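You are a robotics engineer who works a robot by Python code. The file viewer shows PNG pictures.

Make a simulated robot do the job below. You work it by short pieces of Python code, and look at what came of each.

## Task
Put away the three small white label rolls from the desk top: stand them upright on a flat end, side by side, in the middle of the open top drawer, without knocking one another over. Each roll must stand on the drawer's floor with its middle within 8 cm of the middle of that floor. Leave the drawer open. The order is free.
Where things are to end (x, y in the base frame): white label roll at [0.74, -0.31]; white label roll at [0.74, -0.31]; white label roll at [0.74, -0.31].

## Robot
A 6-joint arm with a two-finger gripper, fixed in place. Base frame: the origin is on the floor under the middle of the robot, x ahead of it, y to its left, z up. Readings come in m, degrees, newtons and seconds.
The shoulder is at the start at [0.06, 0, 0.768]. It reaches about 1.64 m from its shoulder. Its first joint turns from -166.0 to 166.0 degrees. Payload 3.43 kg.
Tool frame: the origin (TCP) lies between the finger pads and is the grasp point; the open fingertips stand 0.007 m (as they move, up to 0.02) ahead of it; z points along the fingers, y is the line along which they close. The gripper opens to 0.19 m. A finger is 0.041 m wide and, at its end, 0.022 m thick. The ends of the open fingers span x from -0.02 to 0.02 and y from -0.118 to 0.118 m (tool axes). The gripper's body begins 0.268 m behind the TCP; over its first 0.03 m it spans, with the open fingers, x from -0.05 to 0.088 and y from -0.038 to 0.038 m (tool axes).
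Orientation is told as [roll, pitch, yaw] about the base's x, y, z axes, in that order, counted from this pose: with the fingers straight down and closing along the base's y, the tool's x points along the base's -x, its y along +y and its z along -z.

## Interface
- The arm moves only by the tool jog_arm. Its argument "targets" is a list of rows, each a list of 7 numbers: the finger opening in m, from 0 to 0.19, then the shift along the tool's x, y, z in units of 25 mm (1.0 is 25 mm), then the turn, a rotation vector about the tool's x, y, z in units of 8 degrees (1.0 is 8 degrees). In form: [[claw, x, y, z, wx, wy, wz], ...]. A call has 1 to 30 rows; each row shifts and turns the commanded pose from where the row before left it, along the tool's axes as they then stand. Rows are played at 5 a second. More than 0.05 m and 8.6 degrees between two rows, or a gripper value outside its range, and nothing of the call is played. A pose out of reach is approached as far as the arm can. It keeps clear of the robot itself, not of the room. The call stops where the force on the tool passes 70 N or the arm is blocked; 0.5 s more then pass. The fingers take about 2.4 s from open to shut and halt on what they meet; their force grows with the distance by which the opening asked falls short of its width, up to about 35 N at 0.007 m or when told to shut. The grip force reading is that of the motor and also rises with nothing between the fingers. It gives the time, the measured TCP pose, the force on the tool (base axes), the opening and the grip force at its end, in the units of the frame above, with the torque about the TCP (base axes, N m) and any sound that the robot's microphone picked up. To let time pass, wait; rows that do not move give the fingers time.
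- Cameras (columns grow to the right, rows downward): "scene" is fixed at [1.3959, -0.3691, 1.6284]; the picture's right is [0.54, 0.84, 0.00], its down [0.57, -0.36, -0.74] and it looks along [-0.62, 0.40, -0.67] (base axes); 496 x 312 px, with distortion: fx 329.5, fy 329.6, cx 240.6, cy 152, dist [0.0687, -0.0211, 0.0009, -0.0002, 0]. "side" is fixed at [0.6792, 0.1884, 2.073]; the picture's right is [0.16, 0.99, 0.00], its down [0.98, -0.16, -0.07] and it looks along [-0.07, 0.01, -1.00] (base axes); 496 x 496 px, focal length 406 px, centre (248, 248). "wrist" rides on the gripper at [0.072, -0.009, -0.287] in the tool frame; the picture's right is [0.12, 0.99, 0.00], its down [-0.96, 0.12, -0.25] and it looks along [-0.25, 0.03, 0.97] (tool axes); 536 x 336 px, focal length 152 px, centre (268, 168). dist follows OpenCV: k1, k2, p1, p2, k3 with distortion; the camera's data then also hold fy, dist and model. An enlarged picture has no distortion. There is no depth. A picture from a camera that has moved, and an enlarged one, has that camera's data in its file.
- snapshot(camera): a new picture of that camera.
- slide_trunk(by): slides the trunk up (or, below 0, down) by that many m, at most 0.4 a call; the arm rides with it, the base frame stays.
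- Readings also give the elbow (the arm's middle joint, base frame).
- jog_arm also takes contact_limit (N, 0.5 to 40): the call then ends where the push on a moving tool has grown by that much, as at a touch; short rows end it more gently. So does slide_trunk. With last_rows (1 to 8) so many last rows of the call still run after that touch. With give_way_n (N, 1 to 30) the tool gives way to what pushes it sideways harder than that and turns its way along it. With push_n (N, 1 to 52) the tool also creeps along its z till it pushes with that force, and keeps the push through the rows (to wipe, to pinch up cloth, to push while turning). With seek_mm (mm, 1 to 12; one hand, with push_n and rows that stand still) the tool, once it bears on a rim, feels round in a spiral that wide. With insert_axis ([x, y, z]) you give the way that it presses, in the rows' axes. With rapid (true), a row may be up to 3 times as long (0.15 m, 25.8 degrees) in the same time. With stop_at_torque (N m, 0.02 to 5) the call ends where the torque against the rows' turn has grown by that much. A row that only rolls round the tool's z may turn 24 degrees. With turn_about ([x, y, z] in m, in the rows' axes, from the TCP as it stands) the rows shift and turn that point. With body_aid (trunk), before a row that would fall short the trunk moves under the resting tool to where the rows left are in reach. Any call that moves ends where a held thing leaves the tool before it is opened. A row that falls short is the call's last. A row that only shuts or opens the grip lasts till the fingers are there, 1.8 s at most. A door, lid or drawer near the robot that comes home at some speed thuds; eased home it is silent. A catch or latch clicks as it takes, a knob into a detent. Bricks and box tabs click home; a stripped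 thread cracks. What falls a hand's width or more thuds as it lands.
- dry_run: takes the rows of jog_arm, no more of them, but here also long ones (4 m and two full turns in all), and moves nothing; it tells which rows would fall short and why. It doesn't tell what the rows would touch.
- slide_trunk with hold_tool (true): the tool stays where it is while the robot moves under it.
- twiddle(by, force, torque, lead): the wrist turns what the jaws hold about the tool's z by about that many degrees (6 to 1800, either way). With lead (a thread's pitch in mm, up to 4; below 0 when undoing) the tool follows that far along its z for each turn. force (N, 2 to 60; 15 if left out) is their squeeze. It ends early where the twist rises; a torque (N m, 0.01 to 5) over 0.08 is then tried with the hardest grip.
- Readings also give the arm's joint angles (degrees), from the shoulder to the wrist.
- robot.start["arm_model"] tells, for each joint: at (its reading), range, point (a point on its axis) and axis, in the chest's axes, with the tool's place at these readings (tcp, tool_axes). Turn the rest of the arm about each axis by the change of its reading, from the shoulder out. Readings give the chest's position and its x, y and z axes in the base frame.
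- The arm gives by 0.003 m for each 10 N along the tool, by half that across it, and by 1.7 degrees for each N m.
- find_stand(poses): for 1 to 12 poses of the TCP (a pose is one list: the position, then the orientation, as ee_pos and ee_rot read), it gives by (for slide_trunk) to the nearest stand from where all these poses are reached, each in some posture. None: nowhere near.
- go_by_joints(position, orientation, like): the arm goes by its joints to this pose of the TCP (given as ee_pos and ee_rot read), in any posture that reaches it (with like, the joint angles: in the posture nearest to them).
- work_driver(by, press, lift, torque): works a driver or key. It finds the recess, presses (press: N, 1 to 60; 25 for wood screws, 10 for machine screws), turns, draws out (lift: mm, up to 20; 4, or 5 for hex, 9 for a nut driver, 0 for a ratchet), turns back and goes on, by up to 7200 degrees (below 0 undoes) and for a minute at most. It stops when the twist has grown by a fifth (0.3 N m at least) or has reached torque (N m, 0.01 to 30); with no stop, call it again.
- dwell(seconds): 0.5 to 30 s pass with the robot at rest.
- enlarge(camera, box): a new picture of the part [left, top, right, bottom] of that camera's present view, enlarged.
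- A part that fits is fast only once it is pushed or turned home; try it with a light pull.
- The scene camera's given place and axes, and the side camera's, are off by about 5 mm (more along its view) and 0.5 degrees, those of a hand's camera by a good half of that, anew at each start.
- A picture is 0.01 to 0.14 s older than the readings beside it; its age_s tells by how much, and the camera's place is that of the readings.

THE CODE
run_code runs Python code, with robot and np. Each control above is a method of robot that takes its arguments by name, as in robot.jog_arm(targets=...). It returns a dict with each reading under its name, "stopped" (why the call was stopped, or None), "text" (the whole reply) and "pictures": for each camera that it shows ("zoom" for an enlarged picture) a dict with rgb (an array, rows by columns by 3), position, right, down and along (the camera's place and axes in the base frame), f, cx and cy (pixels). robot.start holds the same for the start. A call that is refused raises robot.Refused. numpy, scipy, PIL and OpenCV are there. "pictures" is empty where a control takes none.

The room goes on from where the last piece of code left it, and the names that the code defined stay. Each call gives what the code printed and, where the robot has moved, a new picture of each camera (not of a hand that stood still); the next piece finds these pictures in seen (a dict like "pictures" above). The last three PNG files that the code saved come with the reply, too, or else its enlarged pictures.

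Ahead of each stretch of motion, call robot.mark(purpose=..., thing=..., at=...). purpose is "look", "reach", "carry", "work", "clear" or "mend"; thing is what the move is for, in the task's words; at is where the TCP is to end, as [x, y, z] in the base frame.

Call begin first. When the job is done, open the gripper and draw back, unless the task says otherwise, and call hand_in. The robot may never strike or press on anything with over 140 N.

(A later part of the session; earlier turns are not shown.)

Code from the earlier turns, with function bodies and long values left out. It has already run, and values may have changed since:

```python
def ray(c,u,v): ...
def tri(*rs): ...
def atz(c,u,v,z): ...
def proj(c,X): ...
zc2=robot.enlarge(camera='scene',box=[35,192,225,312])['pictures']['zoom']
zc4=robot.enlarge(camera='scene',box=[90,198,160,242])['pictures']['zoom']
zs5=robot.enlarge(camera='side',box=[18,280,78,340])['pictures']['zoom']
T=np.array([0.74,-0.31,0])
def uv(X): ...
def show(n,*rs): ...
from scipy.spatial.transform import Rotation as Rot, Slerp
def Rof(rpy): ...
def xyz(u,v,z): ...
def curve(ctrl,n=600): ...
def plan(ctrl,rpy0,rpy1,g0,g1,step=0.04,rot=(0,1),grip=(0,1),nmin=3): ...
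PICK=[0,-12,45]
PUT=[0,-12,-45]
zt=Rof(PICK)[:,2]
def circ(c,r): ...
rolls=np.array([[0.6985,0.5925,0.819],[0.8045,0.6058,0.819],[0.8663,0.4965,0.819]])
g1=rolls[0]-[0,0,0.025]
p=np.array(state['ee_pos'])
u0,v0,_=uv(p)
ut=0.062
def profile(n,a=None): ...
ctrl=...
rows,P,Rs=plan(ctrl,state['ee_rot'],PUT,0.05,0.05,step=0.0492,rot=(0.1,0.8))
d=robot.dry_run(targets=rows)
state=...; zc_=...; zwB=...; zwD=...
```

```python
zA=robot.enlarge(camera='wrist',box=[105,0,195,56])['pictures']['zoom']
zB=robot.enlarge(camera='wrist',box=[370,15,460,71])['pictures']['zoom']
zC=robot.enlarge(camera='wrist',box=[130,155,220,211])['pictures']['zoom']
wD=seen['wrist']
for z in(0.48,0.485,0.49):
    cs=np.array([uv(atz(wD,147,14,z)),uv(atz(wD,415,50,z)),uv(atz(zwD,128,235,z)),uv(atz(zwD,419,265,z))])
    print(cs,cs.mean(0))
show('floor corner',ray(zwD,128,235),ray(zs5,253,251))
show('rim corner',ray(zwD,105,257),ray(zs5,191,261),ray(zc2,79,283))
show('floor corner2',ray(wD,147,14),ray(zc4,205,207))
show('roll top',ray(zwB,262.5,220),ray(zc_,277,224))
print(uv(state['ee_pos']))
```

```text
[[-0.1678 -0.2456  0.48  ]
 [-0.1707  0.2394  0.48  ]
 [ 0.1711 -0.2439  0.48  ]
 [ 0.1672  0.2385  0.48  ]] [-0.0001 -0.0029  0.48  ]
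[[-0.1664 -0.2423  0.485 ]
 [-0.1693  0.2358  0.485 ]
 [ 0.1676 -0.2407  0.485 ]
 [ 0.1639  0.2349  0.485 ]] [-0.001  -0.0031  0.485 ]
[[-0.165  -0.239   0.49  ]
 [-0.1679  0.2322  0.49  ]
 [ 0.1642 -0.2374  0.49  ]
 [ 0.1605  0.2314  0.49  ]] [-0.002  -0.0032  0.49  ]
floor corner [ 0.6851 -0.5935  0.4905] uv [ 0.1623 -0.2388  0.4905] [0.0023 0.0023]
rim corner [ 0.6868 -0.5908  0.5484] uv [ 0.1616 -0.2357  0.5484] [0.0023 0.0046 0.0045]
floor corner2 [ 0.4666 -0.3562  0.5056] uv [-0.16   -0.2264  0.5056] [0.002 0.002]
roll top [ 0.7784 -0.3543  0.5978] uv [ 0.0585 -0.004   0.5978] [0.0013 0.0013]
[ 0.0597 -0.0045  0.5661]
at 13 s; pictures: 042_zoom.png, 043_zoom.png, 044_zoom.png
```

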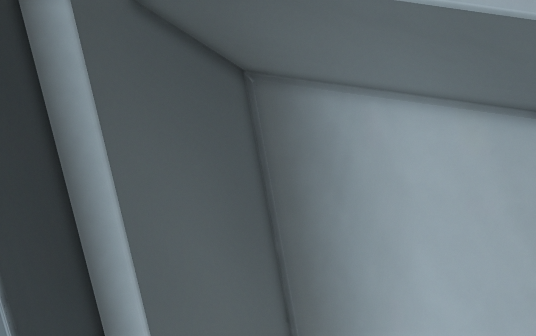

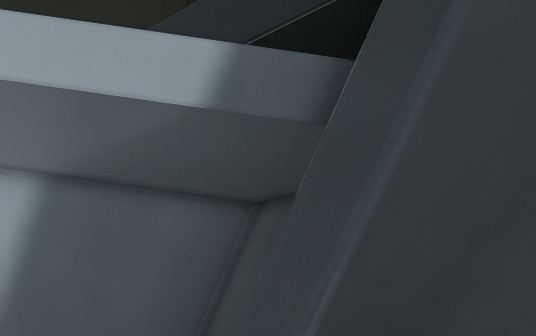

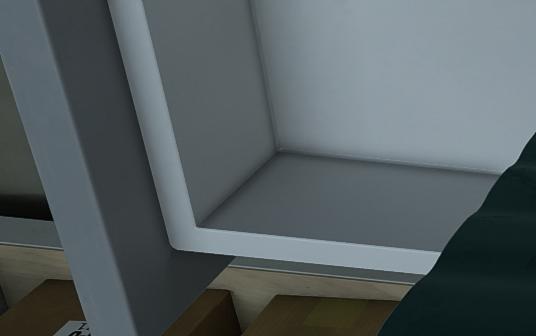

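```python
def line_rows(p0,rpy0,pts,rpy1,g):
    pts=[np.array(p0,float)]+[np.array(x,float) for x in pts];n=len(pts)-1
    G=np.broadcast_to(g,n)
    Rs=[Rof(np.array(rpy0)+(np.array(rpy1)-np.array(rpy0))*min(1,i/max(1,min(n,4)))) for i in range(n+1)]
    return [[float(G[i]),*map(float,Rs[i].T@(pts[i+1]-pts[i])/0.025),*map(float,Rot.from_matrix(Rs[i].T@Rs[i+1]).as_rotvec(degrees=True)/8)] for i in range(n)]
zs_=list(np.arange(0.561,0.535,-0.005))+list(np.arange(0.533,0.514,-0.002))
rows=line_rows(state['ee_pos'],state['ee_rot'],[xyz(0.061,-0.004,z) for z in zs_],PUT,0.05)
state=robot.jog_arm(targets=rows,contact_limit=3);print(state['text']);print(uv(state['ee_pos']))
zwB=robot.enlarge(camera='wrist',box=[223,138,313,194])['pictures']['zoom']
zc_=robot.enlarge(camera='scene',box=[100,255,190,312])['pictures']['zoom']
```

```text
time_s: 16.7
ee_pos: [0.7798, -0.3574, 0.524]
ee_rot: [0.1, -11.9, -45.2]
wrist_force: [0.8, 0.4, 0.9]
ft_torque: [0.03, 0.01, 0.01]
gripper_width: 0.0579
grasp_force: 33.9
joint angles: [24.3, 32.1, 0.0, 116.7, -11.6, 20.4, 31.4]
elbow: [0.4391, -0.1721, 1.3426]
joints allow a turn about the tool's z of: [140.0, -200.0]
trunk travel left (down, up): [-0.143, 0.097]
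chest position: [-0.0004, 0.0001, 0.7688]
chest axes: [[1.0, 0.0, -0.0001], [0.0, 1.0, 0.0001], [0.0001, -0.0001, 1.0]]
stopped in row 15: the force on the tool changed by as much as was asked; the commanded pose now lies on the row's line, as far along as the tool got
[ 0.0617 -0.0052  0.524 ]
at 17 s; pictures: scene, wrist, side, 046_zoom.png, 047_zoom.png
```

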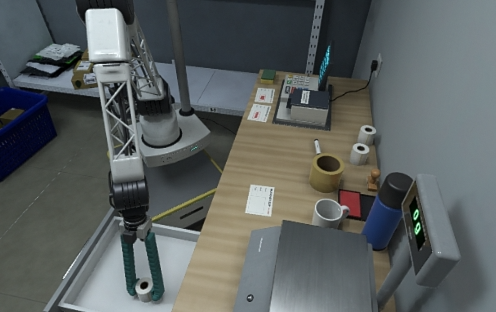

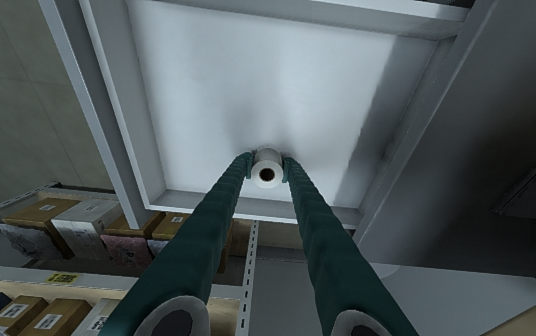

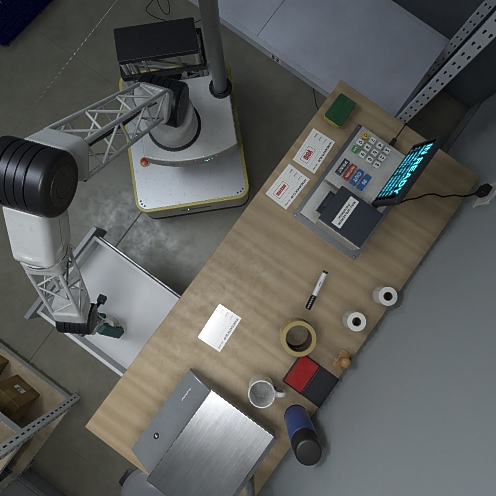

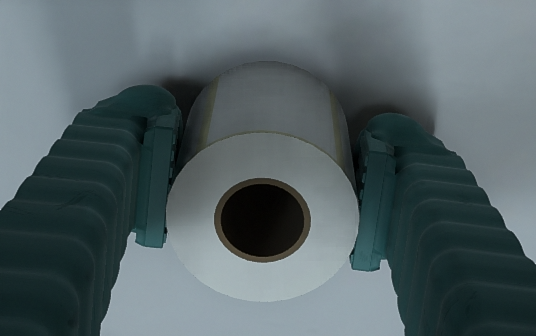

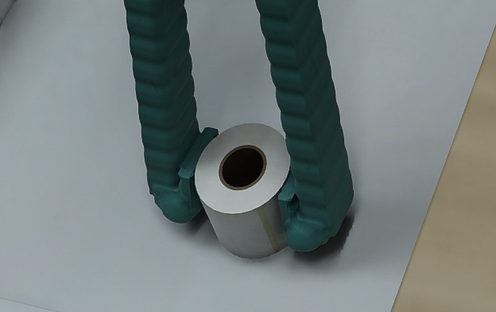

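```python
put1=dict(state)
g2=rolls[2]-[0,0,0.025];pre2=g2-0.075*zt
p=np.array(state['ee_pos']);u0,v0,_=uv(p);u1,v1,_=uv(pre2)
def back_ctrl(p,pre):
    u0,v0,_=uv(p);u1,v1,_=uv(pre)
    return [p,xyz(u0-0.005,v0,0.68),xyz(u0-0.06,0.01,0.87),xyz(-0.33,0.30,0.94),xyz(u1+0.01,v1-0.06,0.96),pre-0.06*zt,pre]
rows,P,Rs=plan(back_ctrl(p,pre2),state['ee_rot'],PICK,0.086,0.086,step=0.0492,rot=(0.15,0.85))
print(len(rows));print(np.array([uv(p) for p in P]))
d=robot.dry_run(targets=rows);print(d['text'])
assert 'every row' in d['text']
robot.mark(purpose='clear',thing='white label roll',at=[float(x) for x in p])
state=robot.jog_arm(targets=[[0.086,0,0,0,0,0,0]]);print(state['text'])
assert state['gripper_width']>0.08
rows,P,Rs=plan(back_ctrl(np.array(state['ee_pos']),pre2),state['ee_rot'],PICK,0.086,0.086,step=0.0492,rot=(0.15,0.85))
robot.mark(purpose='reach',thing='white label roll',at=[float(x) for x in g2])
state=robot.jog_arm(targets=rows);print(state['text']);print(pre2)
zwB=robot.enlarge(camera='wrist',box=[218,128,348,210])['pictures']['zoom']
zs_=robot.enlarge(camera='side',box=[85,270,175,360])['pictures']['zoom']
print(proj(zwB,rolls))
```

```text
28
[[ 0.0617 -0.0052  0.524 ]
 [ 0.0614 -0.0052  0.5314]
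 [ 0.0605 -0.0051  0.5528]
 [ 0.0582 -0.0046  0.5861]
 [ 0.0537 -0.0033  0.6279]
 [ 0.0458 -0.0002  0.6738]
 [ 0.0337  0.0058  0.7192]
 [ 0.0161  0.0158  0.762 ]
 [-0.0075  0.0312  0.8   ]
 [-0.0364  0.052   0.8312]
 [-0.0686  0.0769  0.8554]
 [-0.1022  0.1046  0.8742]
 [-0.1362  0.134   0.8891]
 [-0.1702  0.1648  0.901 ]
 [-0.2038  0.1968  0.9108]
 [-0.2367  0.23    0.9189]
 [-0.2687  0.2643  0.9258]
 [-0.2994  0.2999  0.9318]
 [-0.3286  0.3369  0.9372]
 [-0.356   0.3752  0.9419]
 [-0.3817  0.4149  0.9458]
 [-0.4057  0.4557  0.9486]
 [-0.4279  0.4975  0.9499]
 [-0.4484  0.5403  0.9487]
 [-0.4665  0.5827  0.9424]
 [-0.4786  0.6175  0.9231]
 [-0.4823  0.6346  0.895 ]
 [-0.4829  0.6409  0.8746]
 [-0.4829  0.6425  0.8674]]
every row is in reach
time_s: 17.7
ee_pos: [0.7797, -0.3575, 0.5238]
ee_rot: [0.1, -11.9, -45.2]
wrist_force: [-0.2, 0.5, 0.3]
mean force: [0.27, 0.42, 0.1]
ft_torque: [0.02, -0.01, 0.01]
gripper_width: 0.0859
grasp_force: 0.2
joint angles: [24.3, 32.1, 0.0, 116.7, -11.7, 20.4, 31.4]
elbow: [0.4391, -0.1721, 1.3426]
joints allow a turn about the tool's z of: [140.0, -200.0]
trunk travel left (down, up): [-0.143, 0.097]
chest position: [-0.0004, 0.0001, 0.7689]
chest axes: [[1.0, 0.0, -0.0001], [0.0, 1.0, 0.0001], [0.0001, -0.0001, 1.0]]
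time_s: 23.8
ee_pos: [0.8558, 0.486, 0.8642]
ee_rot: [-0.1, -11.7, 45.1]
wrist_force: [-0.6, 0.3, 0.4]
ft_torque: [-0.02, -0.03, 0.0]
gripper_width: 0.0859
grasp_force: 0.2
joint angles: [-30.2, 25.7, 0.0, 82.4, 3.2, 60.6, -16.3]
elbow: [0.3658, 0.1739, 1.3845]
joints allow a turn about the tool's z of: [180.0, -150.0]
trunk travel left (down, up): [-0.143, 0.097]
chest position: [-0.0005, 0.0003, 0.7689]
chest axes: [[1.0, 0.0, 0.0], [0.0, 1.0, -0.0002], [0.0, 0.0002, 1.0]]
[0.8553 0.4855 0.8674]
[[569.5878 102.2206]
 [404.9765 224.3779]
 [204.7828 146.9788]]
at 24 s; pictures: scene, wrist, side, 052_zoom.png, 053_zoom.png
```

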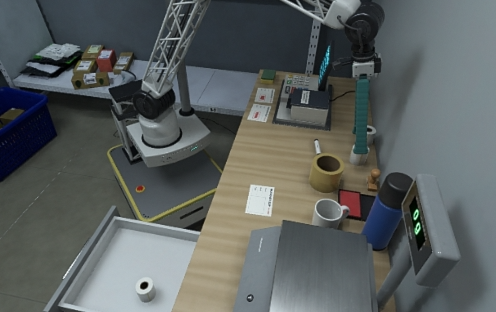

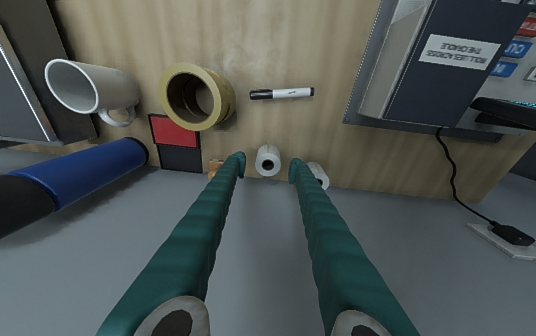

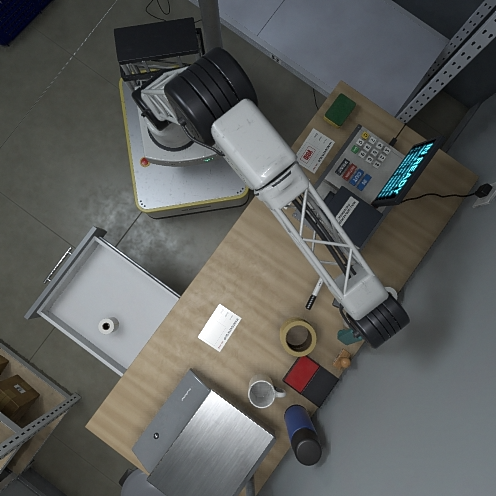

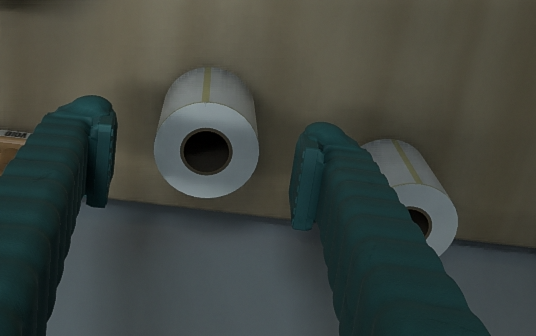

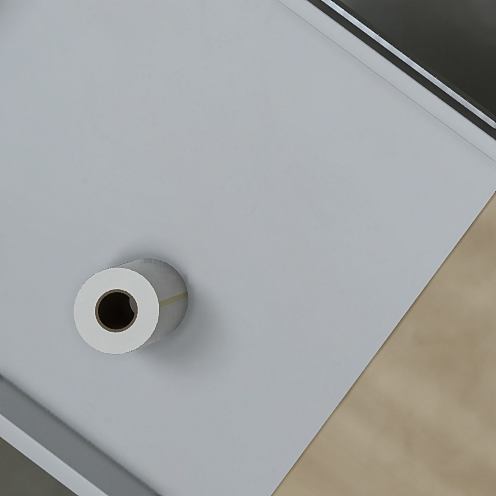

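```python
print('roll1 side',uv(atz(zs_,116,310.5,0.55)))
c=atz(zwB,206.5,151,0.819)-[0.0012,0.0016,0];print(c,rolls[2])
g2=c-[0,0,0.025]
rows,P,Rs=plan([state['ee_pos'],g2],state['ee_rot'],PICK,0.086,0.086,step=0.022)
rows+=[[0.086,0,0,0,0,0,0],[0.05,0,0,0,0,0,0]]
state=robot.jog_arm(targets=rows);print(state['text'])
zwB=robot.enlarge(camera='wrist',box=[223,138,313,194])['pictures']['zoom']
zc_=robot.enlarge(camera='scene',box=[315,115,425,185])['pictures']['zoom']
```

```text
roll1 side [ 0.0604 -0.0112  0.55  ]
[0.8658 0.4974 0.819 ] [0.8663 0.4965 0.819 ]
time_s: 26.8
ee_pos: [0.8649, 0.4981, 0.7941]
ee_rot: [-0.1, -11.9, 45.2]
wrist_force: [0.3, -0.2, 1.5]
mean force: [0.01, -0.3, 0.37]
ft_torque: [0.02, 0.04, 0.01]
gripper_width: 0.0586
grasp_force: 34.5
joint angles: [-30.4, 28.2, 0.0, 86.1, 3.7, 54.2, -16.6]
elbow: [0.3843, 0.1895, 1.3719]
joints allow a turn about the tool's z of: [190.0, -150.0]
trunk travel left (down, up): [-0.143, 0.097]
chest position: [-0.0004, 0.0003, 0.7689]
chest axes: [[1.0, 0.0, -0.0001], [0.0, 1.0, -0.0002], [0.0001, 0.0002, 1.0]]
at 27 s; pictures: scene, wrist, side, 056_zoom.png, 057_zoom.png
```

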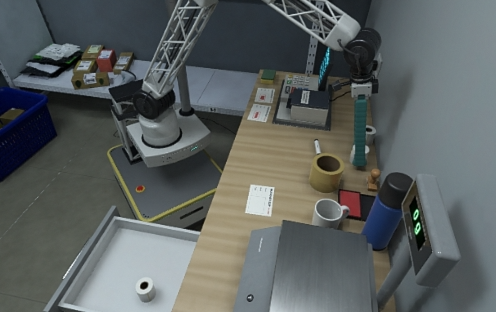

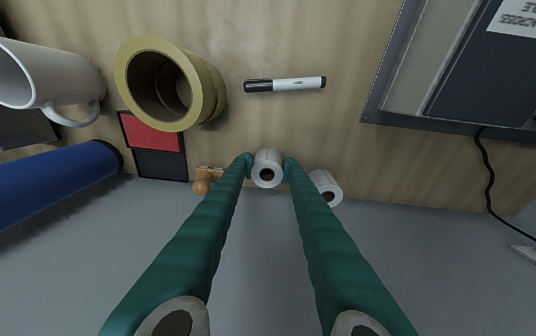

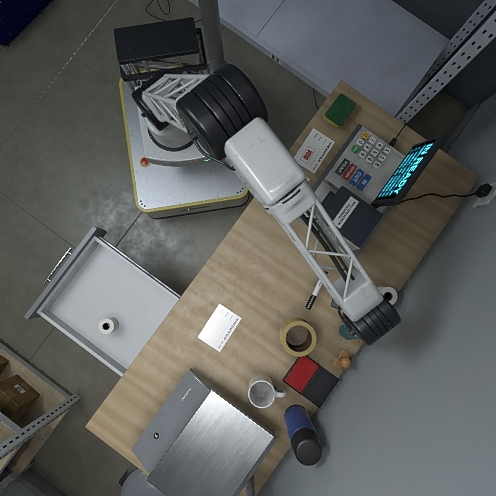

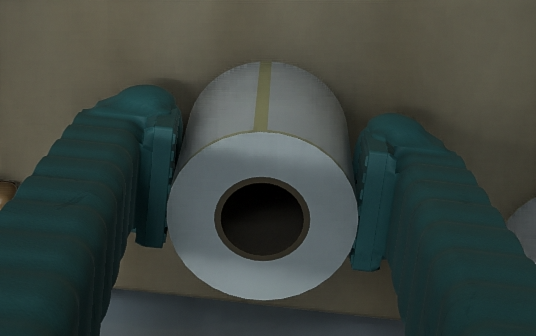

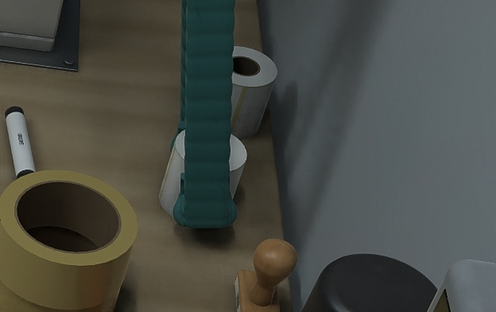

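```python
p=np.array(state['ee_pos']);u0,v0,_=uv(p)
ut,vt=-0.004,-0.003
ctrl=[p,p+[0,0,0.08],xyz(u0+0.01,v0-0.03,0.945),xyz(-0.33,0.32,0.94),xyz(ut-0.04,0.01,0.89),xyz(ut,vt,0.74),xyz(ut,vt,0.607)]
rows,P,Rs=plan(ctrl,state['ee_rot'],PUT,0.05,0.05,step=0.047,rot=(0.15,0.8))
print(len(rows));print(np.array([uv(p) for p in P])[:14])
assert len(rows)<=30
d=robot.dry_run(targets=rows);print(d['text'])
if 'every row' in d['text']:
    robot.mark(purpose='carry',thing='white label roll',at=[float(x) for x in xyz(ut,-0.005,0.524)])
    state=robot.jog_arm(targets=rows);print(state['text']);print(uv(state['ee_pos']))
    zwB=robot.enlarge(camera='wrist',box=[223,138,313,194])['pictures']['zoom']
    zc_=robot.enlarge(camera='scene',box=[95,242,205,312])['pictures']['zoom']
```

```text
28
[[-0.4851  0.6583  0.7941]
 [-0.4851  0.6582  0.8013]
 [-0.4848  0.6575  0.822 ]
 [-0.4833  0.6536  0.854 ]
 [-0.4774  0.639   0.8913]
 [-0.4633  0.6064  0.9183]
 [-0.4451  0.5663  0.9308]
 [-0.4256  0.5251  0.9365]
 [-0.4051  0.4842  0.9389]
 [-0.3834  0.4437  0.9392]
 [-0.3606  0.4039  0.9381]
 [-0.3366  0.3648  0.936 ]
 [-0.3113  0.3266  0.9331]
 [-0.2847  0.2894  0.9296]]
every row is in reach
time_s: 32.8
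ee_pos: [0.7338, -0.309, 0.6006]
ee_rot: [0.4, -11.8, -45.3]
wrist_force: [-0.3, 0.4, -0.8]
ft_torque: [-0.03, 0.0, 0.0]
gripper_width: 0.0586
grasp_force: 34.0
joint angles: [22.1, 23.5, 0.0, 121.3, -10.5, 24.6, 32.3]
elbow: [0.3626, -0.1224, 1.398]
joints allow a turn about the tool's z of: [140.0, -200.0]
trunk travel left (down, up): [-0.143, 0.097]
chest position: [-0.0005, 0.0001, 0.7689]
chest axes: [[1.0, 0.0, -0.0001], [0.0, 1.0, 0.0001], [0.0001, -0.0001, 1.0]]
[-0.0051 -0.0037  0.6006]
at 33 s; pictures: scene, wrist, side, 061_zoom.png, 062_zoom.png
```

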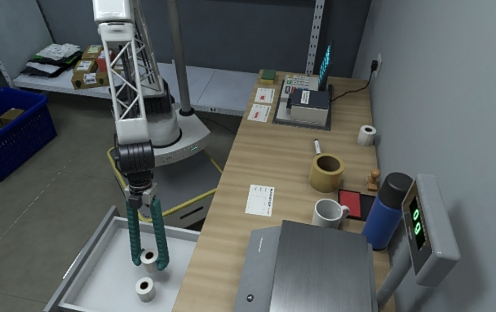

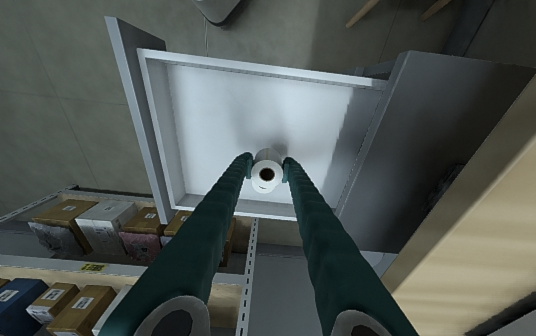

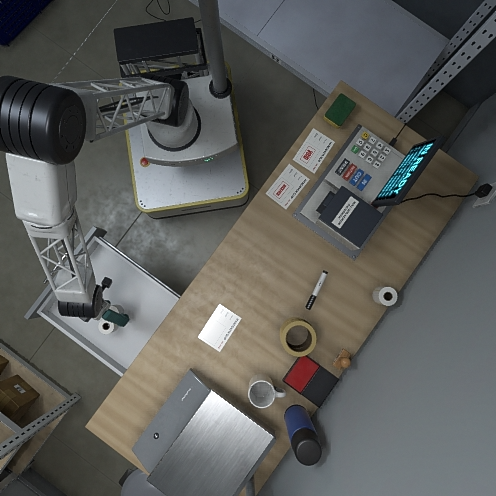

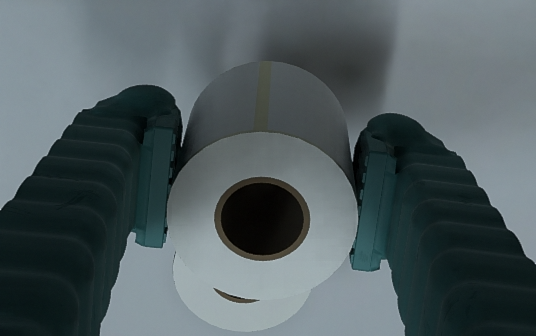

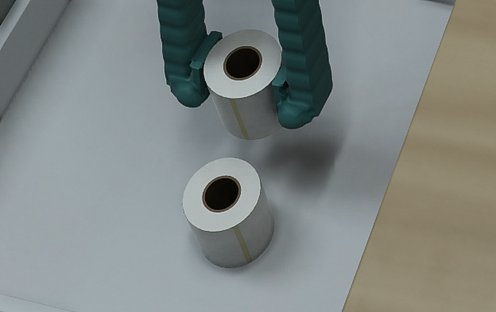

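```python
a=uv(atz(zwB,238,332,0.5496));h=uv(atz(zwB,262,219,state['ee_pos'][2]+0.025))
print('first far edge',a,'centre u',a[0]-0.029,'held',h,'spacing',a[0]-0.029-h[0])
print('scene',uv(atz(zc_,221.5,193.5,0.5496)),uv(atz(zc_,243,62.5,state['ee_pos'][2]+0.025)))
assert a[0]-0.029-h[0]>0.063
zs_=list(np.arange(0.596,0.535,-0.005))+list(np.arange(0.533,0.516,-0.002))
rows=line_rows(state['ee_pos'],state['ee_rot'],[xyz(-0.0045,-0.0045,z) for z in zs_],[0,-11.9,-45.1],0.05)
state=robot.jog_arm(targets=rows,contact_limit=3);print(state['text']);print(uv(state['ee_pos']))
zwB=robot.enlarge(camera='wrist',box=[208,140,328,215])['pictures']['zoom']
zc_=robot.enlarge(camera='scene',box=[95,242,205,312])['pictures']['zoom']
```

```text
first far edge [ 0.093  -0.0037  0.5496] centre u 0.06403586443959178 held [-0.0039 -0.0026  0.6256] spacing 0.06798163699350218
scene [ 0.059  -0.005   0.5496] [-0.0072 -0.0022  0.6256]
time_s: 37.5
ee_pos: [0.7322, -0.3085, 0.5258]
ee_rot: [-0.1, -11.9, -45.3]
wrist_force: [-1.0, -0.4, 0.9]
ft_torque: [0.01, -0.02, 0.04]
gripper_width: 0.0586
grasp_force: 33.8
joint angles: [22.0, 28.9, 0.0, 123.8, -16.5, 17.1, 38.6]
elbow: [0.417, -0.1429, 1.3676]
joints allow a turn about the tool's z of: [130.0, -210.0]
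trunk travel left (down, up): [-0.143, 0.097]
chest position: [-0.0005, 0.0001, 0.7688]
chest axes: [[1.0, 0.0, -0.0001], [0.0, 1.0, 0.0001], [0.0001, -0.0001, 1.0]]
stopped in row 21: the force on the tool changed by as much as was asked; the commanded pose now lies on the row's line, as far along as the tool got
[-0.0066 -0.0045  0.5258]
at 38 s; pictures: scene, wrist, side, 065_zoom.png, 066_zoom.png
```

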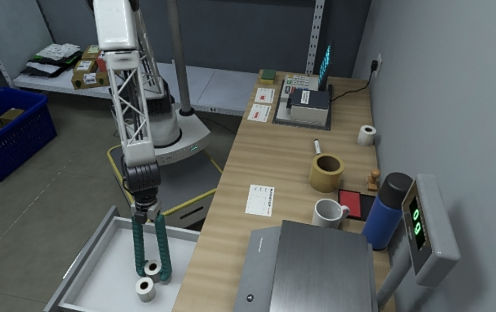

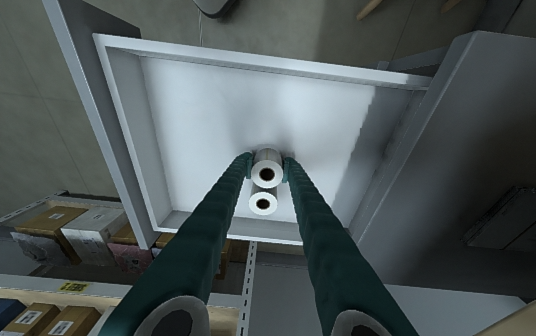

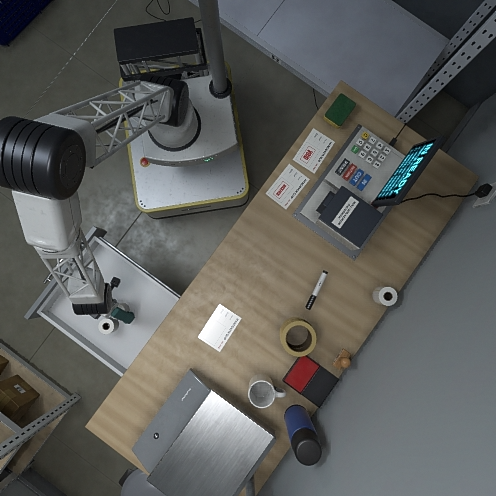

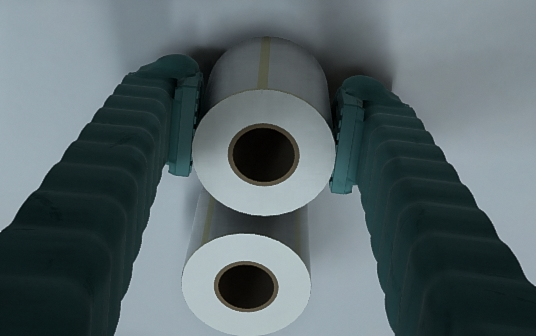

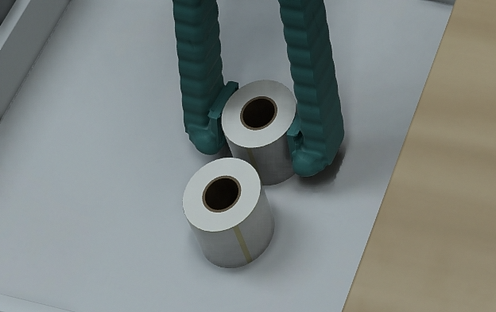

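```python
put2=dict(state)
g3=rolls[1]-[0,0,0.025];pre3=g3-0.077*zt
p=np.array(state['ee_pos'])
def back_ctrl(p,pre):
    u0,v0,_=uv(p);u1,v1,_=uv(pre)
    return [p,xyz(u0-0.005,v0,0.68),xyz(u0-0.06,0.01,0.87),xyz(-0.38,0.30,0.93),xyz(u1+0.01,v1-0.06,0.955),pre-0.06*zt,pre]
rows,P,Rs=plan(back_ctrl(p,pre3),state['ee_rot'],PICK,0.086,0.086,step=0.0492,rot=(0.15,0.8))
print(len(rows))
d=robot.dry_run(targets=rows);print(d['text'])
assert 'every row' in d['text']
robot.mark(purpose='clear',thing='white label roll',at=[float(x) for x in p])
state=robot.jog_arm(targets=[[0.086,0,0,0,0,0,0]])
assert state['gripper_width']>0.08
rows,P,Rs=plan(back_ctrl(np.array(state['ee_pos']),pre3),state['ee_rot'],PICK,0.086,0.086,step=0.0492,rot=(0.15,0.8))
robot.mark(purpose='reach',thing='white label roll',at=[float(x) for x in g3])
state=robot.jog_arm(targets=rows);print(state['text']);print(pre3)
zwB=robot.enlarge(camera='wrist',box=[218,128,348,210])['pictures']['zoom']
zs_=robot.enlarge(camera='side',box=[85,270,175,360])['pictures']['zoom']
print(proj(zwB,rolls[1]))
```

```text
29
every row is in reach
time_s: 44.8
ee_pos: [0.7891, 0.5937, 0.8671]
ee_rot: [-0.1, -12.0, 45.3]
wrist_force: [-0.6, 0.3, -0.5]
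ft_torque: [-0.01, -0.01, -0.02]
gripper_width: 0.0862
grasp_force: 0.1
joint angles: [-38.6, 25.9, 0.0, 81.7, 1.5, 60.5, -7.2]
elbow: [0.3368, 0.222, 1.3846]
joints allow a turn about the tool's z of: [180.0, -160.0]
trunk travel left (down, up): [-0.143, 0.097]
chest position: [-0.0005, 0.0003, 0.7689]
chest axes: [[1.0, 0.0, -0.0001], [0.0, 1.0, -0.0002], [0.0001, 0.0002, 1.0]]
[0.7932 0.5945 0.8693]
[[200.3499 151.9339]]
at 45 s; pictures: scene, wrist, side, 071_zoom.png, 072_zoom.png
```

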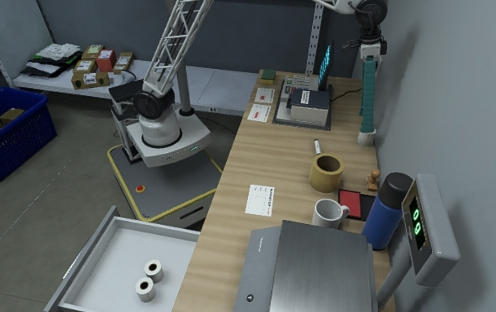

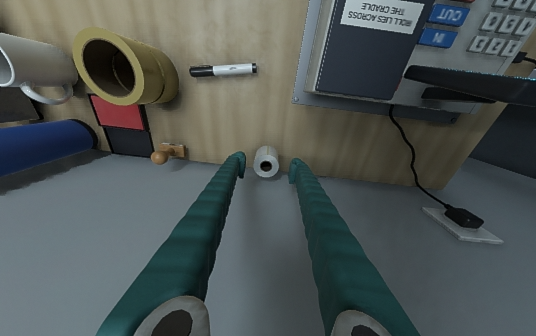

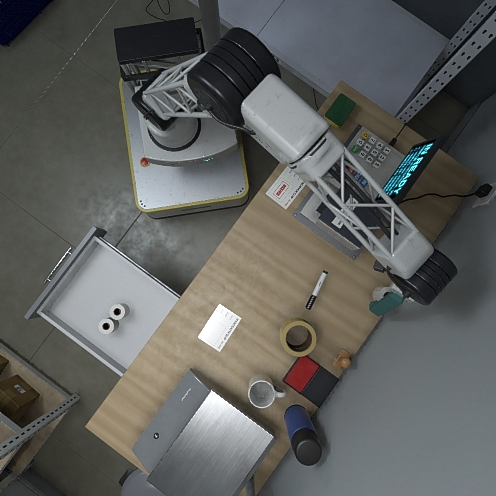

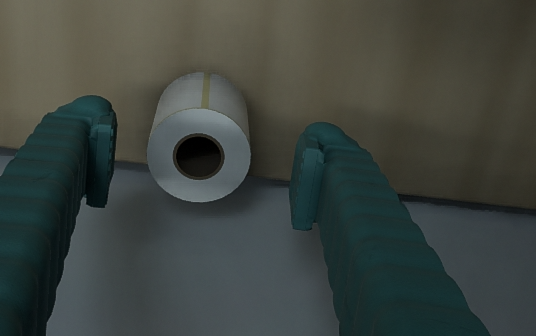

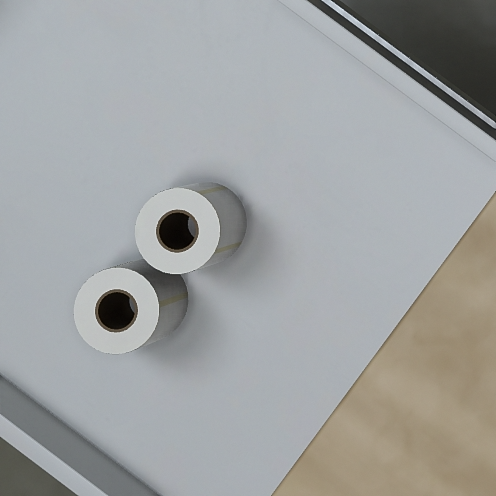

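```python
print('side',uv(atz(zs_,116,310.5,0.55)),uv(atz(zs_,177.5,230.5,0.55)))
c=atz(zwB,198.5,156,0.819)-[0.0012,0.0016,0];print(c,rolls[1])
g3=c-[0,0,0.025]
rows,P,Rs=plan([state['ee_pos'],g3],state['ee_rot'],PICK,0.086,0.086,step=0.022)
rows+=[[0.086,0,0,0,0,0,0],[0.05,0,0,0,0,0,0]]
state=robot.jog_arm(targets=rows);print(state['text'])
zwB=robot.enlarge(camera='wrist',box=[223,138,313,194])['pictures']['zoom']
```

```text
side [ 0.0604 -0.0112  0.55  ] [-0.0065 -0.0102  0.55  ]
[0.8057 0.6055 0.819 ] [0.8045 0.6058 0.819 ]
time_s: 48.5
ee_pos: [0.806, 0.6075, 0.7953]
ee_rot: [-0.1, -11.9, 44.7]
wrist_force: [-1.0, 0.4, -0.2]
mean force: [-0.02, -0.04, 0.06]
ft_torque: [0.01, 0.02, -0.01]
gripper_width: 0.0579
grasp_force: 34.4
joint angles: [-38.6, 29.3, 0.0, 84.3, 1.4, 54.6, -6.8]
elbow: [0.363, 0.241, 1.3605]
joints allow a turn about the tool's z of: [180.0, -160.0]
trunk travel left (down, up): [-0.143, 0.097]
chest position: [-0.0004, 0.0004, 0.7689]
chest axes: [[1.0, 0.0, -0.0001], [0.0, 1.0, -0.0003], [0.0001, 0.0003, 1.0]]
at 48 s; pictures: scene, wrist, side, 075_zoom.png
```

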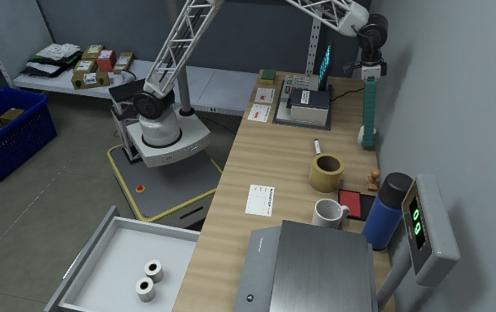

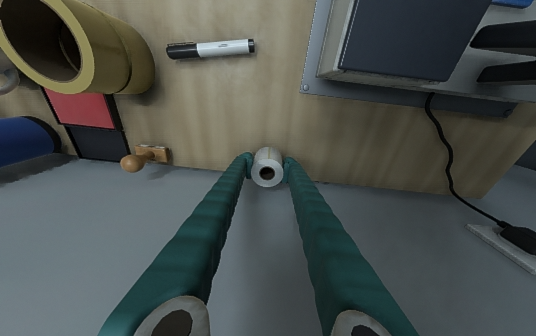

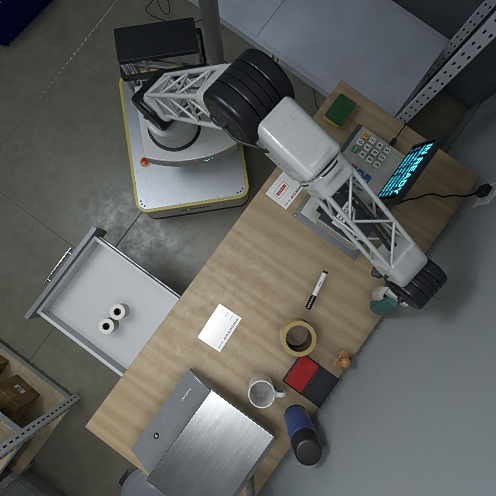

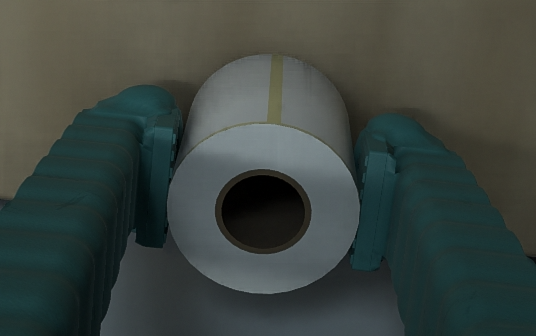

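```python
p=np.array(state['ee_pos']);u0,v0,_=uv(p)
ut,vt=-0.068,-0.003
ctrl=[p,xyz(u0,v0-0.005,p[2]+0.07),xyz(u0+0.015,v0-0.04,0.93),xyz(-0.38,0.32,0.925),xyz(ut-0.04,0.01,0.885),xyz(ut,vt,0.74),xyz(ut,vt,0.61)]
rows,P,Rs=plan(ctrl,state['ee_rot'],PUT,0.05,0.05,step=0.048,rot=(0.15,0.8))
print(len(rows))
assert len(rows)<=30
d=robot.dry_run(targets=rows);print(d['text'])
if 'every row' in d['text']:
    robot.mark(purpose='carry',thing='white label roll',at=[float(x) for x in xyz(ut,-0.004,0.527)])
    state=robot.jog_arm(targets=rows);print(state['text']);print(uv(state['ee_pos']))
    zwB=robot.enlarge(camera='wrist',box=[203,140,333,222])['pictures']['zoom']
    zc_=robot.enlarge(camera='scene',box=[90,222,230,312])['pictures']['zoom']
```

```text
28
every row is in reach
time_s: 54.6
ee_pos: [0.6934, -0.2633, 0.6074]
ee_rot: [-0.2, -11.6, -44.8]
wrist_force: [-0.2, -0.3, -0.7]
ft_torque: [-0.04, 0.01, -0.01]
gripper_width: 0.0579
grasp_force: 33.9
joint angles: [19.6, 20.2, 0.0, 126.5, -12.9, 23.4, 36.8]
elbow: [0.3327, -0.0987, 1.4157]
joints allow a turn about the tool's z of: [130.0, -210.0]
trunk travel left (down, up): [-0.143, 0.097]
chest position: [-0.0004, 0.0001, 0.7689]
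chest axes: [[1.0, 0.0, -0.0001], [0.0, 1.0, 0.0], [0.0001, 0.0, 1.0]]
[-0.066  -0.0001  0.6074]
at 55 s; pictures: scene, wrist, side, 079_zoom.png, 080_zoom.png
```

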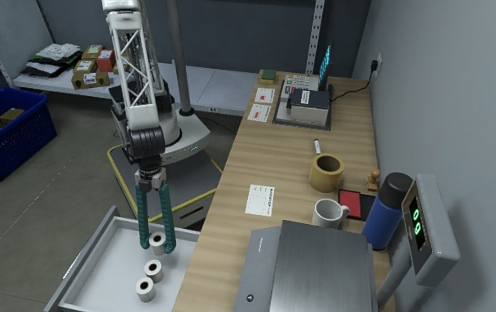

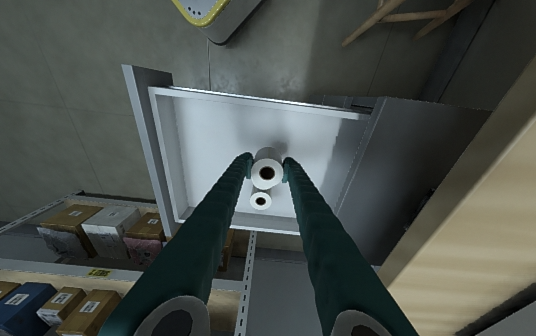

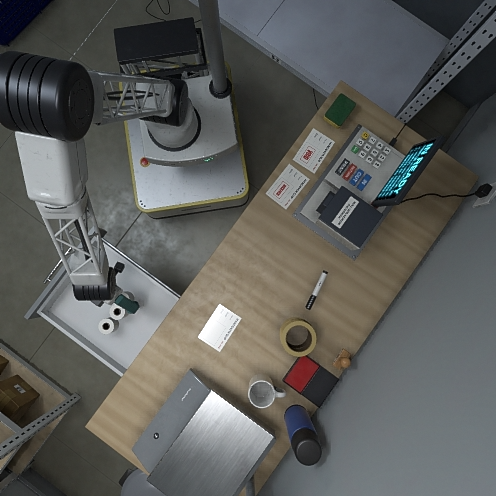

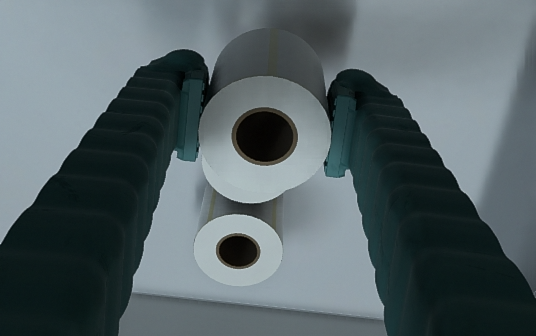

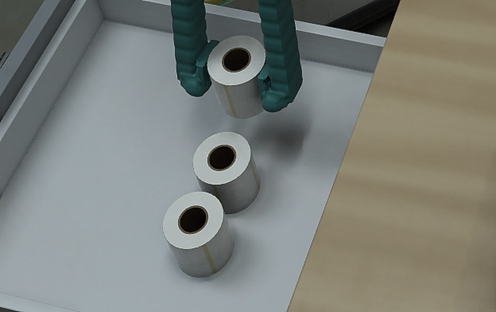

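```python
zt_=state['ee_pos'][2]+0.0237
a1=uv(atz(zwB,238,250.5,0.5496));a=uv(atz(zwB,247,203.5,0.5496));h=uv(atz(zwB,265,136,zt_))
print('first',a1,'second u',a[0]-0.029,a,'held',h,'spacing',a[0]-0.029-h[0])
print('scene',uv(atz(zc_,193,219.5,0.5496)),uv(atz(zc_,221.5,157,0.5496)),uv(atz(zc_,236.5,60,zt_)))
zs_=list(np.arange(0.6025,0.537,-0.005))+list(np.arange(0.535,0.517,-0.002))
u0,v0,_=uv(state['ee_pos'])
w=np.minimum(1,np.arange(1,len(zs_)+1)/3)
rows=line_rows(state['ee_pos'],state['ee_rot'],[xyz(u0+(-0.0685-u0)*k,v0+(-0.0042-v0)*k,z) for z,k in zip(zs_,w)],[-0.1,-11.9,-45.0],0.05)
print(robot.dry_run(targets=rows)['text'])
```

```text
first [ 0.0649 -0.0053  0.5496] second u -0.001131527665772368 [ 0.0279 -0.0033  0.5496] held [-0.0639 -0.0005  0.6311] spacing 0.06277622593013174
scene [ 0.0591 -0.0049  0.5496] [-0.0075 -0.0046  0.5496] [-0.0694 -0.0001  0.6311]
every row is in reach
at 55 s; pictures: scene, wrist, side
```

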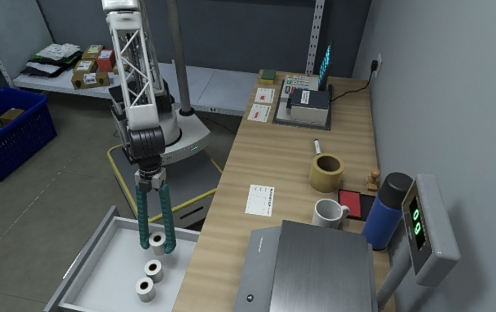

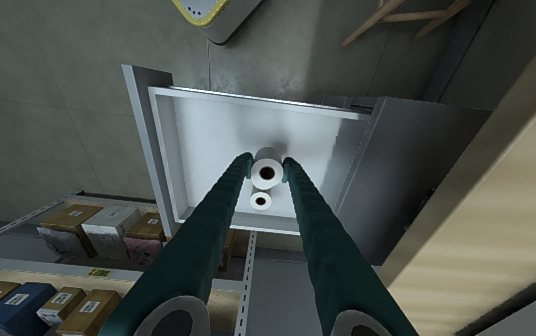

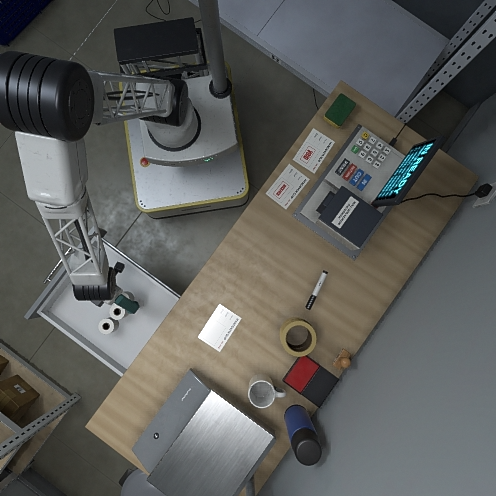

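```python
state=robot.jog_arm(targets=rows,contact_limit=3);print(state['text']);print(uv(state['ee_pos']))
zwB=robot.enlarge(camera='wrist',box=[183,140,353,250])['pictures']['zoom']
zc_=robot.enlarge(camera='scene',box=[90,222,230,312])['pictures']['zoom']
```

```text
time_s: 59.6
ee_pos: [0.6889, -0.2664, 0.5256]
ee_rot: [0.0, -12.0, -44.8]
wrist_force: [-0.3, -0.3, -1.8]
ft_torque: [-0.02, -0.02, -0.02]
gripper_width: 0.0579
grasp_force: 34.2
joint angles: [19.9, 26.3, 0.0, 130.2, -22.3, 13.5, 46.3]
elbow: [0.3958, -0.1224, 1.3824]
joints allow a turn about the tool's z of: [130.0, -220.0]
trunk travel left (down, up): [-0.143, 0.097]
chest position: [-0.0004, 0.0001, 0.7688]
chest axes: [[1.0, 0.0, -0.0001], [0.0, 1.0, 0.0001], [0.0001, -0.0001, 1.0]]
stopped in row 22: the force on the tool changed by as much as was asked; the commanded pose now lies on the row's line, as far along as the tool got
[-0.0669 -0.0055  0.5256]
at 60 s; pictures: scene, wrist, side, 085_zoom.png, 086_zoom.png
```

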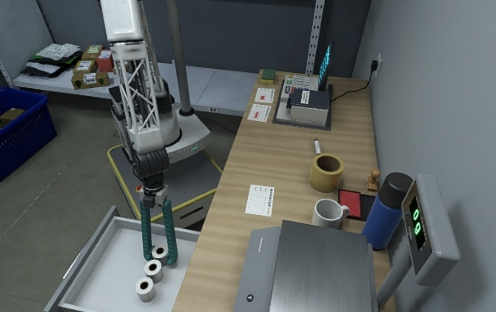

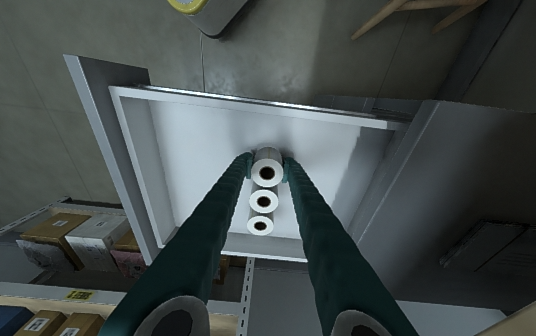

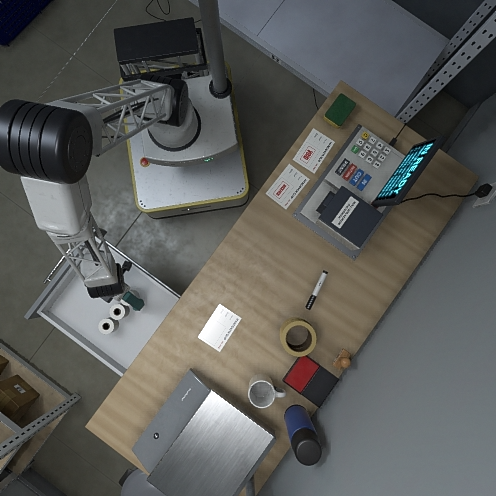

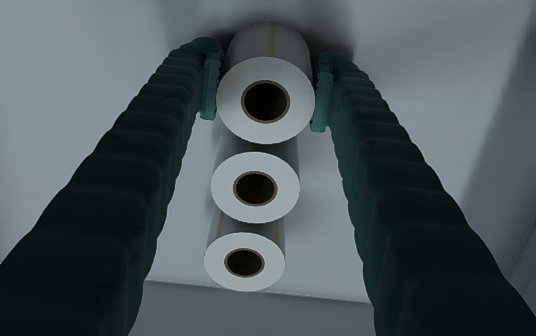

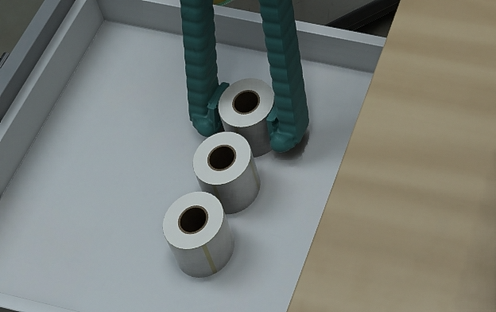

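```python
p=np.array(state['ee_pos']);end=p-0.30*Rof(PUT)[:,2]
rows,P,Rs=plan([p,end],state['ee_rot'],state['ee_rot'],0.09,0.09,step=0.045)
rows=[[0.09,0,0,0,0,0,0]]+rows
d=robot.dry_run(targets=rows);print(d['text'])
assert 'every row' in d['text']
robot.mark(purpose='clear',thing='white label roll',at=[float(x) for x in end])
state=robot.jog_arm(targets=rows);print(state['text'])
zsF=robot.enlarge(camera='side',box=[15,215,195,395])['pictures']['zoom']
zcF=robot.enlarge(camera='scene',box=[35,192,225,312])['pictures']['zoom']
zwF=robot.enlarge(camera='wrist',box=[178,90,358,203])['pictures']['zoom']
```

```text
every row is in reach
time_s: 63.2
ee_pos: [0.643, -0.2208, 0.8179]
ee_rot: [0.0, -12.0, -44.8]
wrist_force: [0.5, 0.5, -0.4]
ft_torque: [-0.02, 0.01, 0.0]
gripper_width: 0.0899
grasp_force: 0.2
joint angles: [17.0, 3.9, 0.0, 120.2, -7.9, 45.6, 32.9]
elbow: [0.1526, -0.0289, 1.4698]
joints allow a turn about the tool's z of: [140.0, -200.0]
trunk travel left (down, up): [-0.143, 0.097]
chest position: [-0.0004, 0.0001, 0.7689]
chest axes: [[1.0, 0.0, -0.0001], [0.0, 1.0, 0.0], [0.0001, 0.0, 1.0]]
at 63 s; pictures: scene, wrist, side, 090_zoom.png, 091_zoom.png, 092_zoom.png
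```

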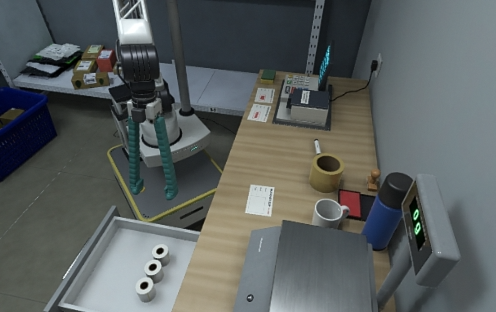

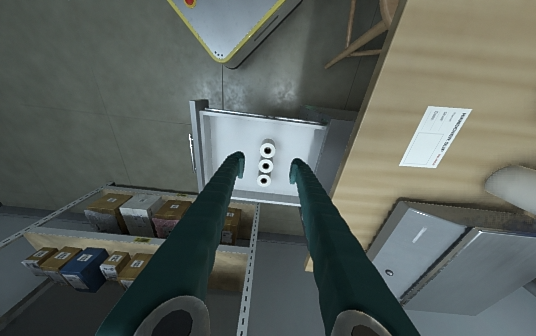

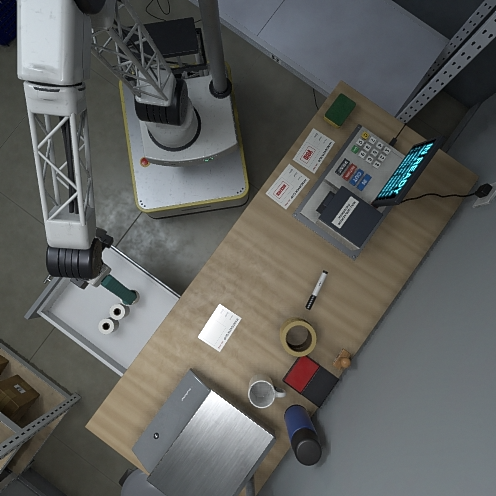

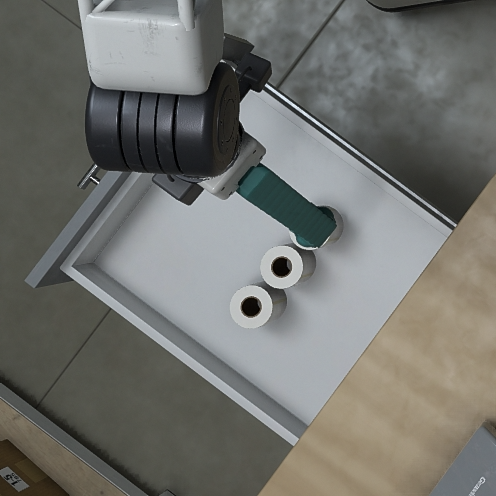

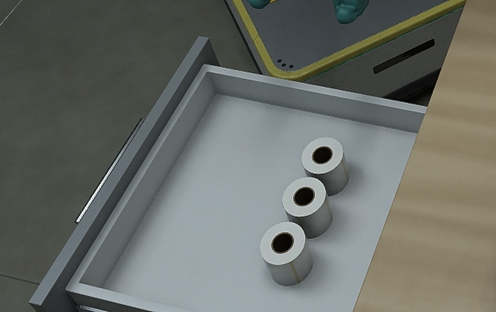

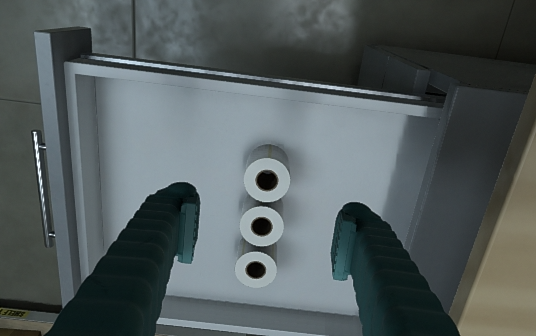

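```python
M=xyz(-0.003,-0.003,0)
for a,b in [((283,242),(256,269.5)),((304,196.5),(262,226)),((322.5,155),(267,180))]:
    X,e=tri(ray(zcF,*a),ray(zwF,*b));Y=atz(zcF,*a,0.5496)
    print(X,Y,'to given',np.linalg.norm((X-T)[:2]).round(4),np.linalg.norm((Y-T)[:2]).round(4),'to measured',np.linalg.norm((X-M)[:2]).round(4),np.linalg.norm((Y-M)[:2]).round(4))
```

```text
[ 0.7792 -0.3552  0.5528] [ 0.7777 -0.3545  0.5496] to given 0.0598 0.0584 to measured 0.0627 0.0612
[ 0.7332 -0.3085  0.5511] [ 0.7325 -0.308   0.5496] to given 0.0069 0.0078 to measured 0.003 0.0038
[ 0.6877 -0.2637  0.5509] [ 0.6872 -0.2629  0.5496] to given 0.0698 0.0707 to measured 0.0667 0.0676
at 63 s; pictures: none, as the robot has not moved
```

Request:
hand_in()

```text
Handed in.
```

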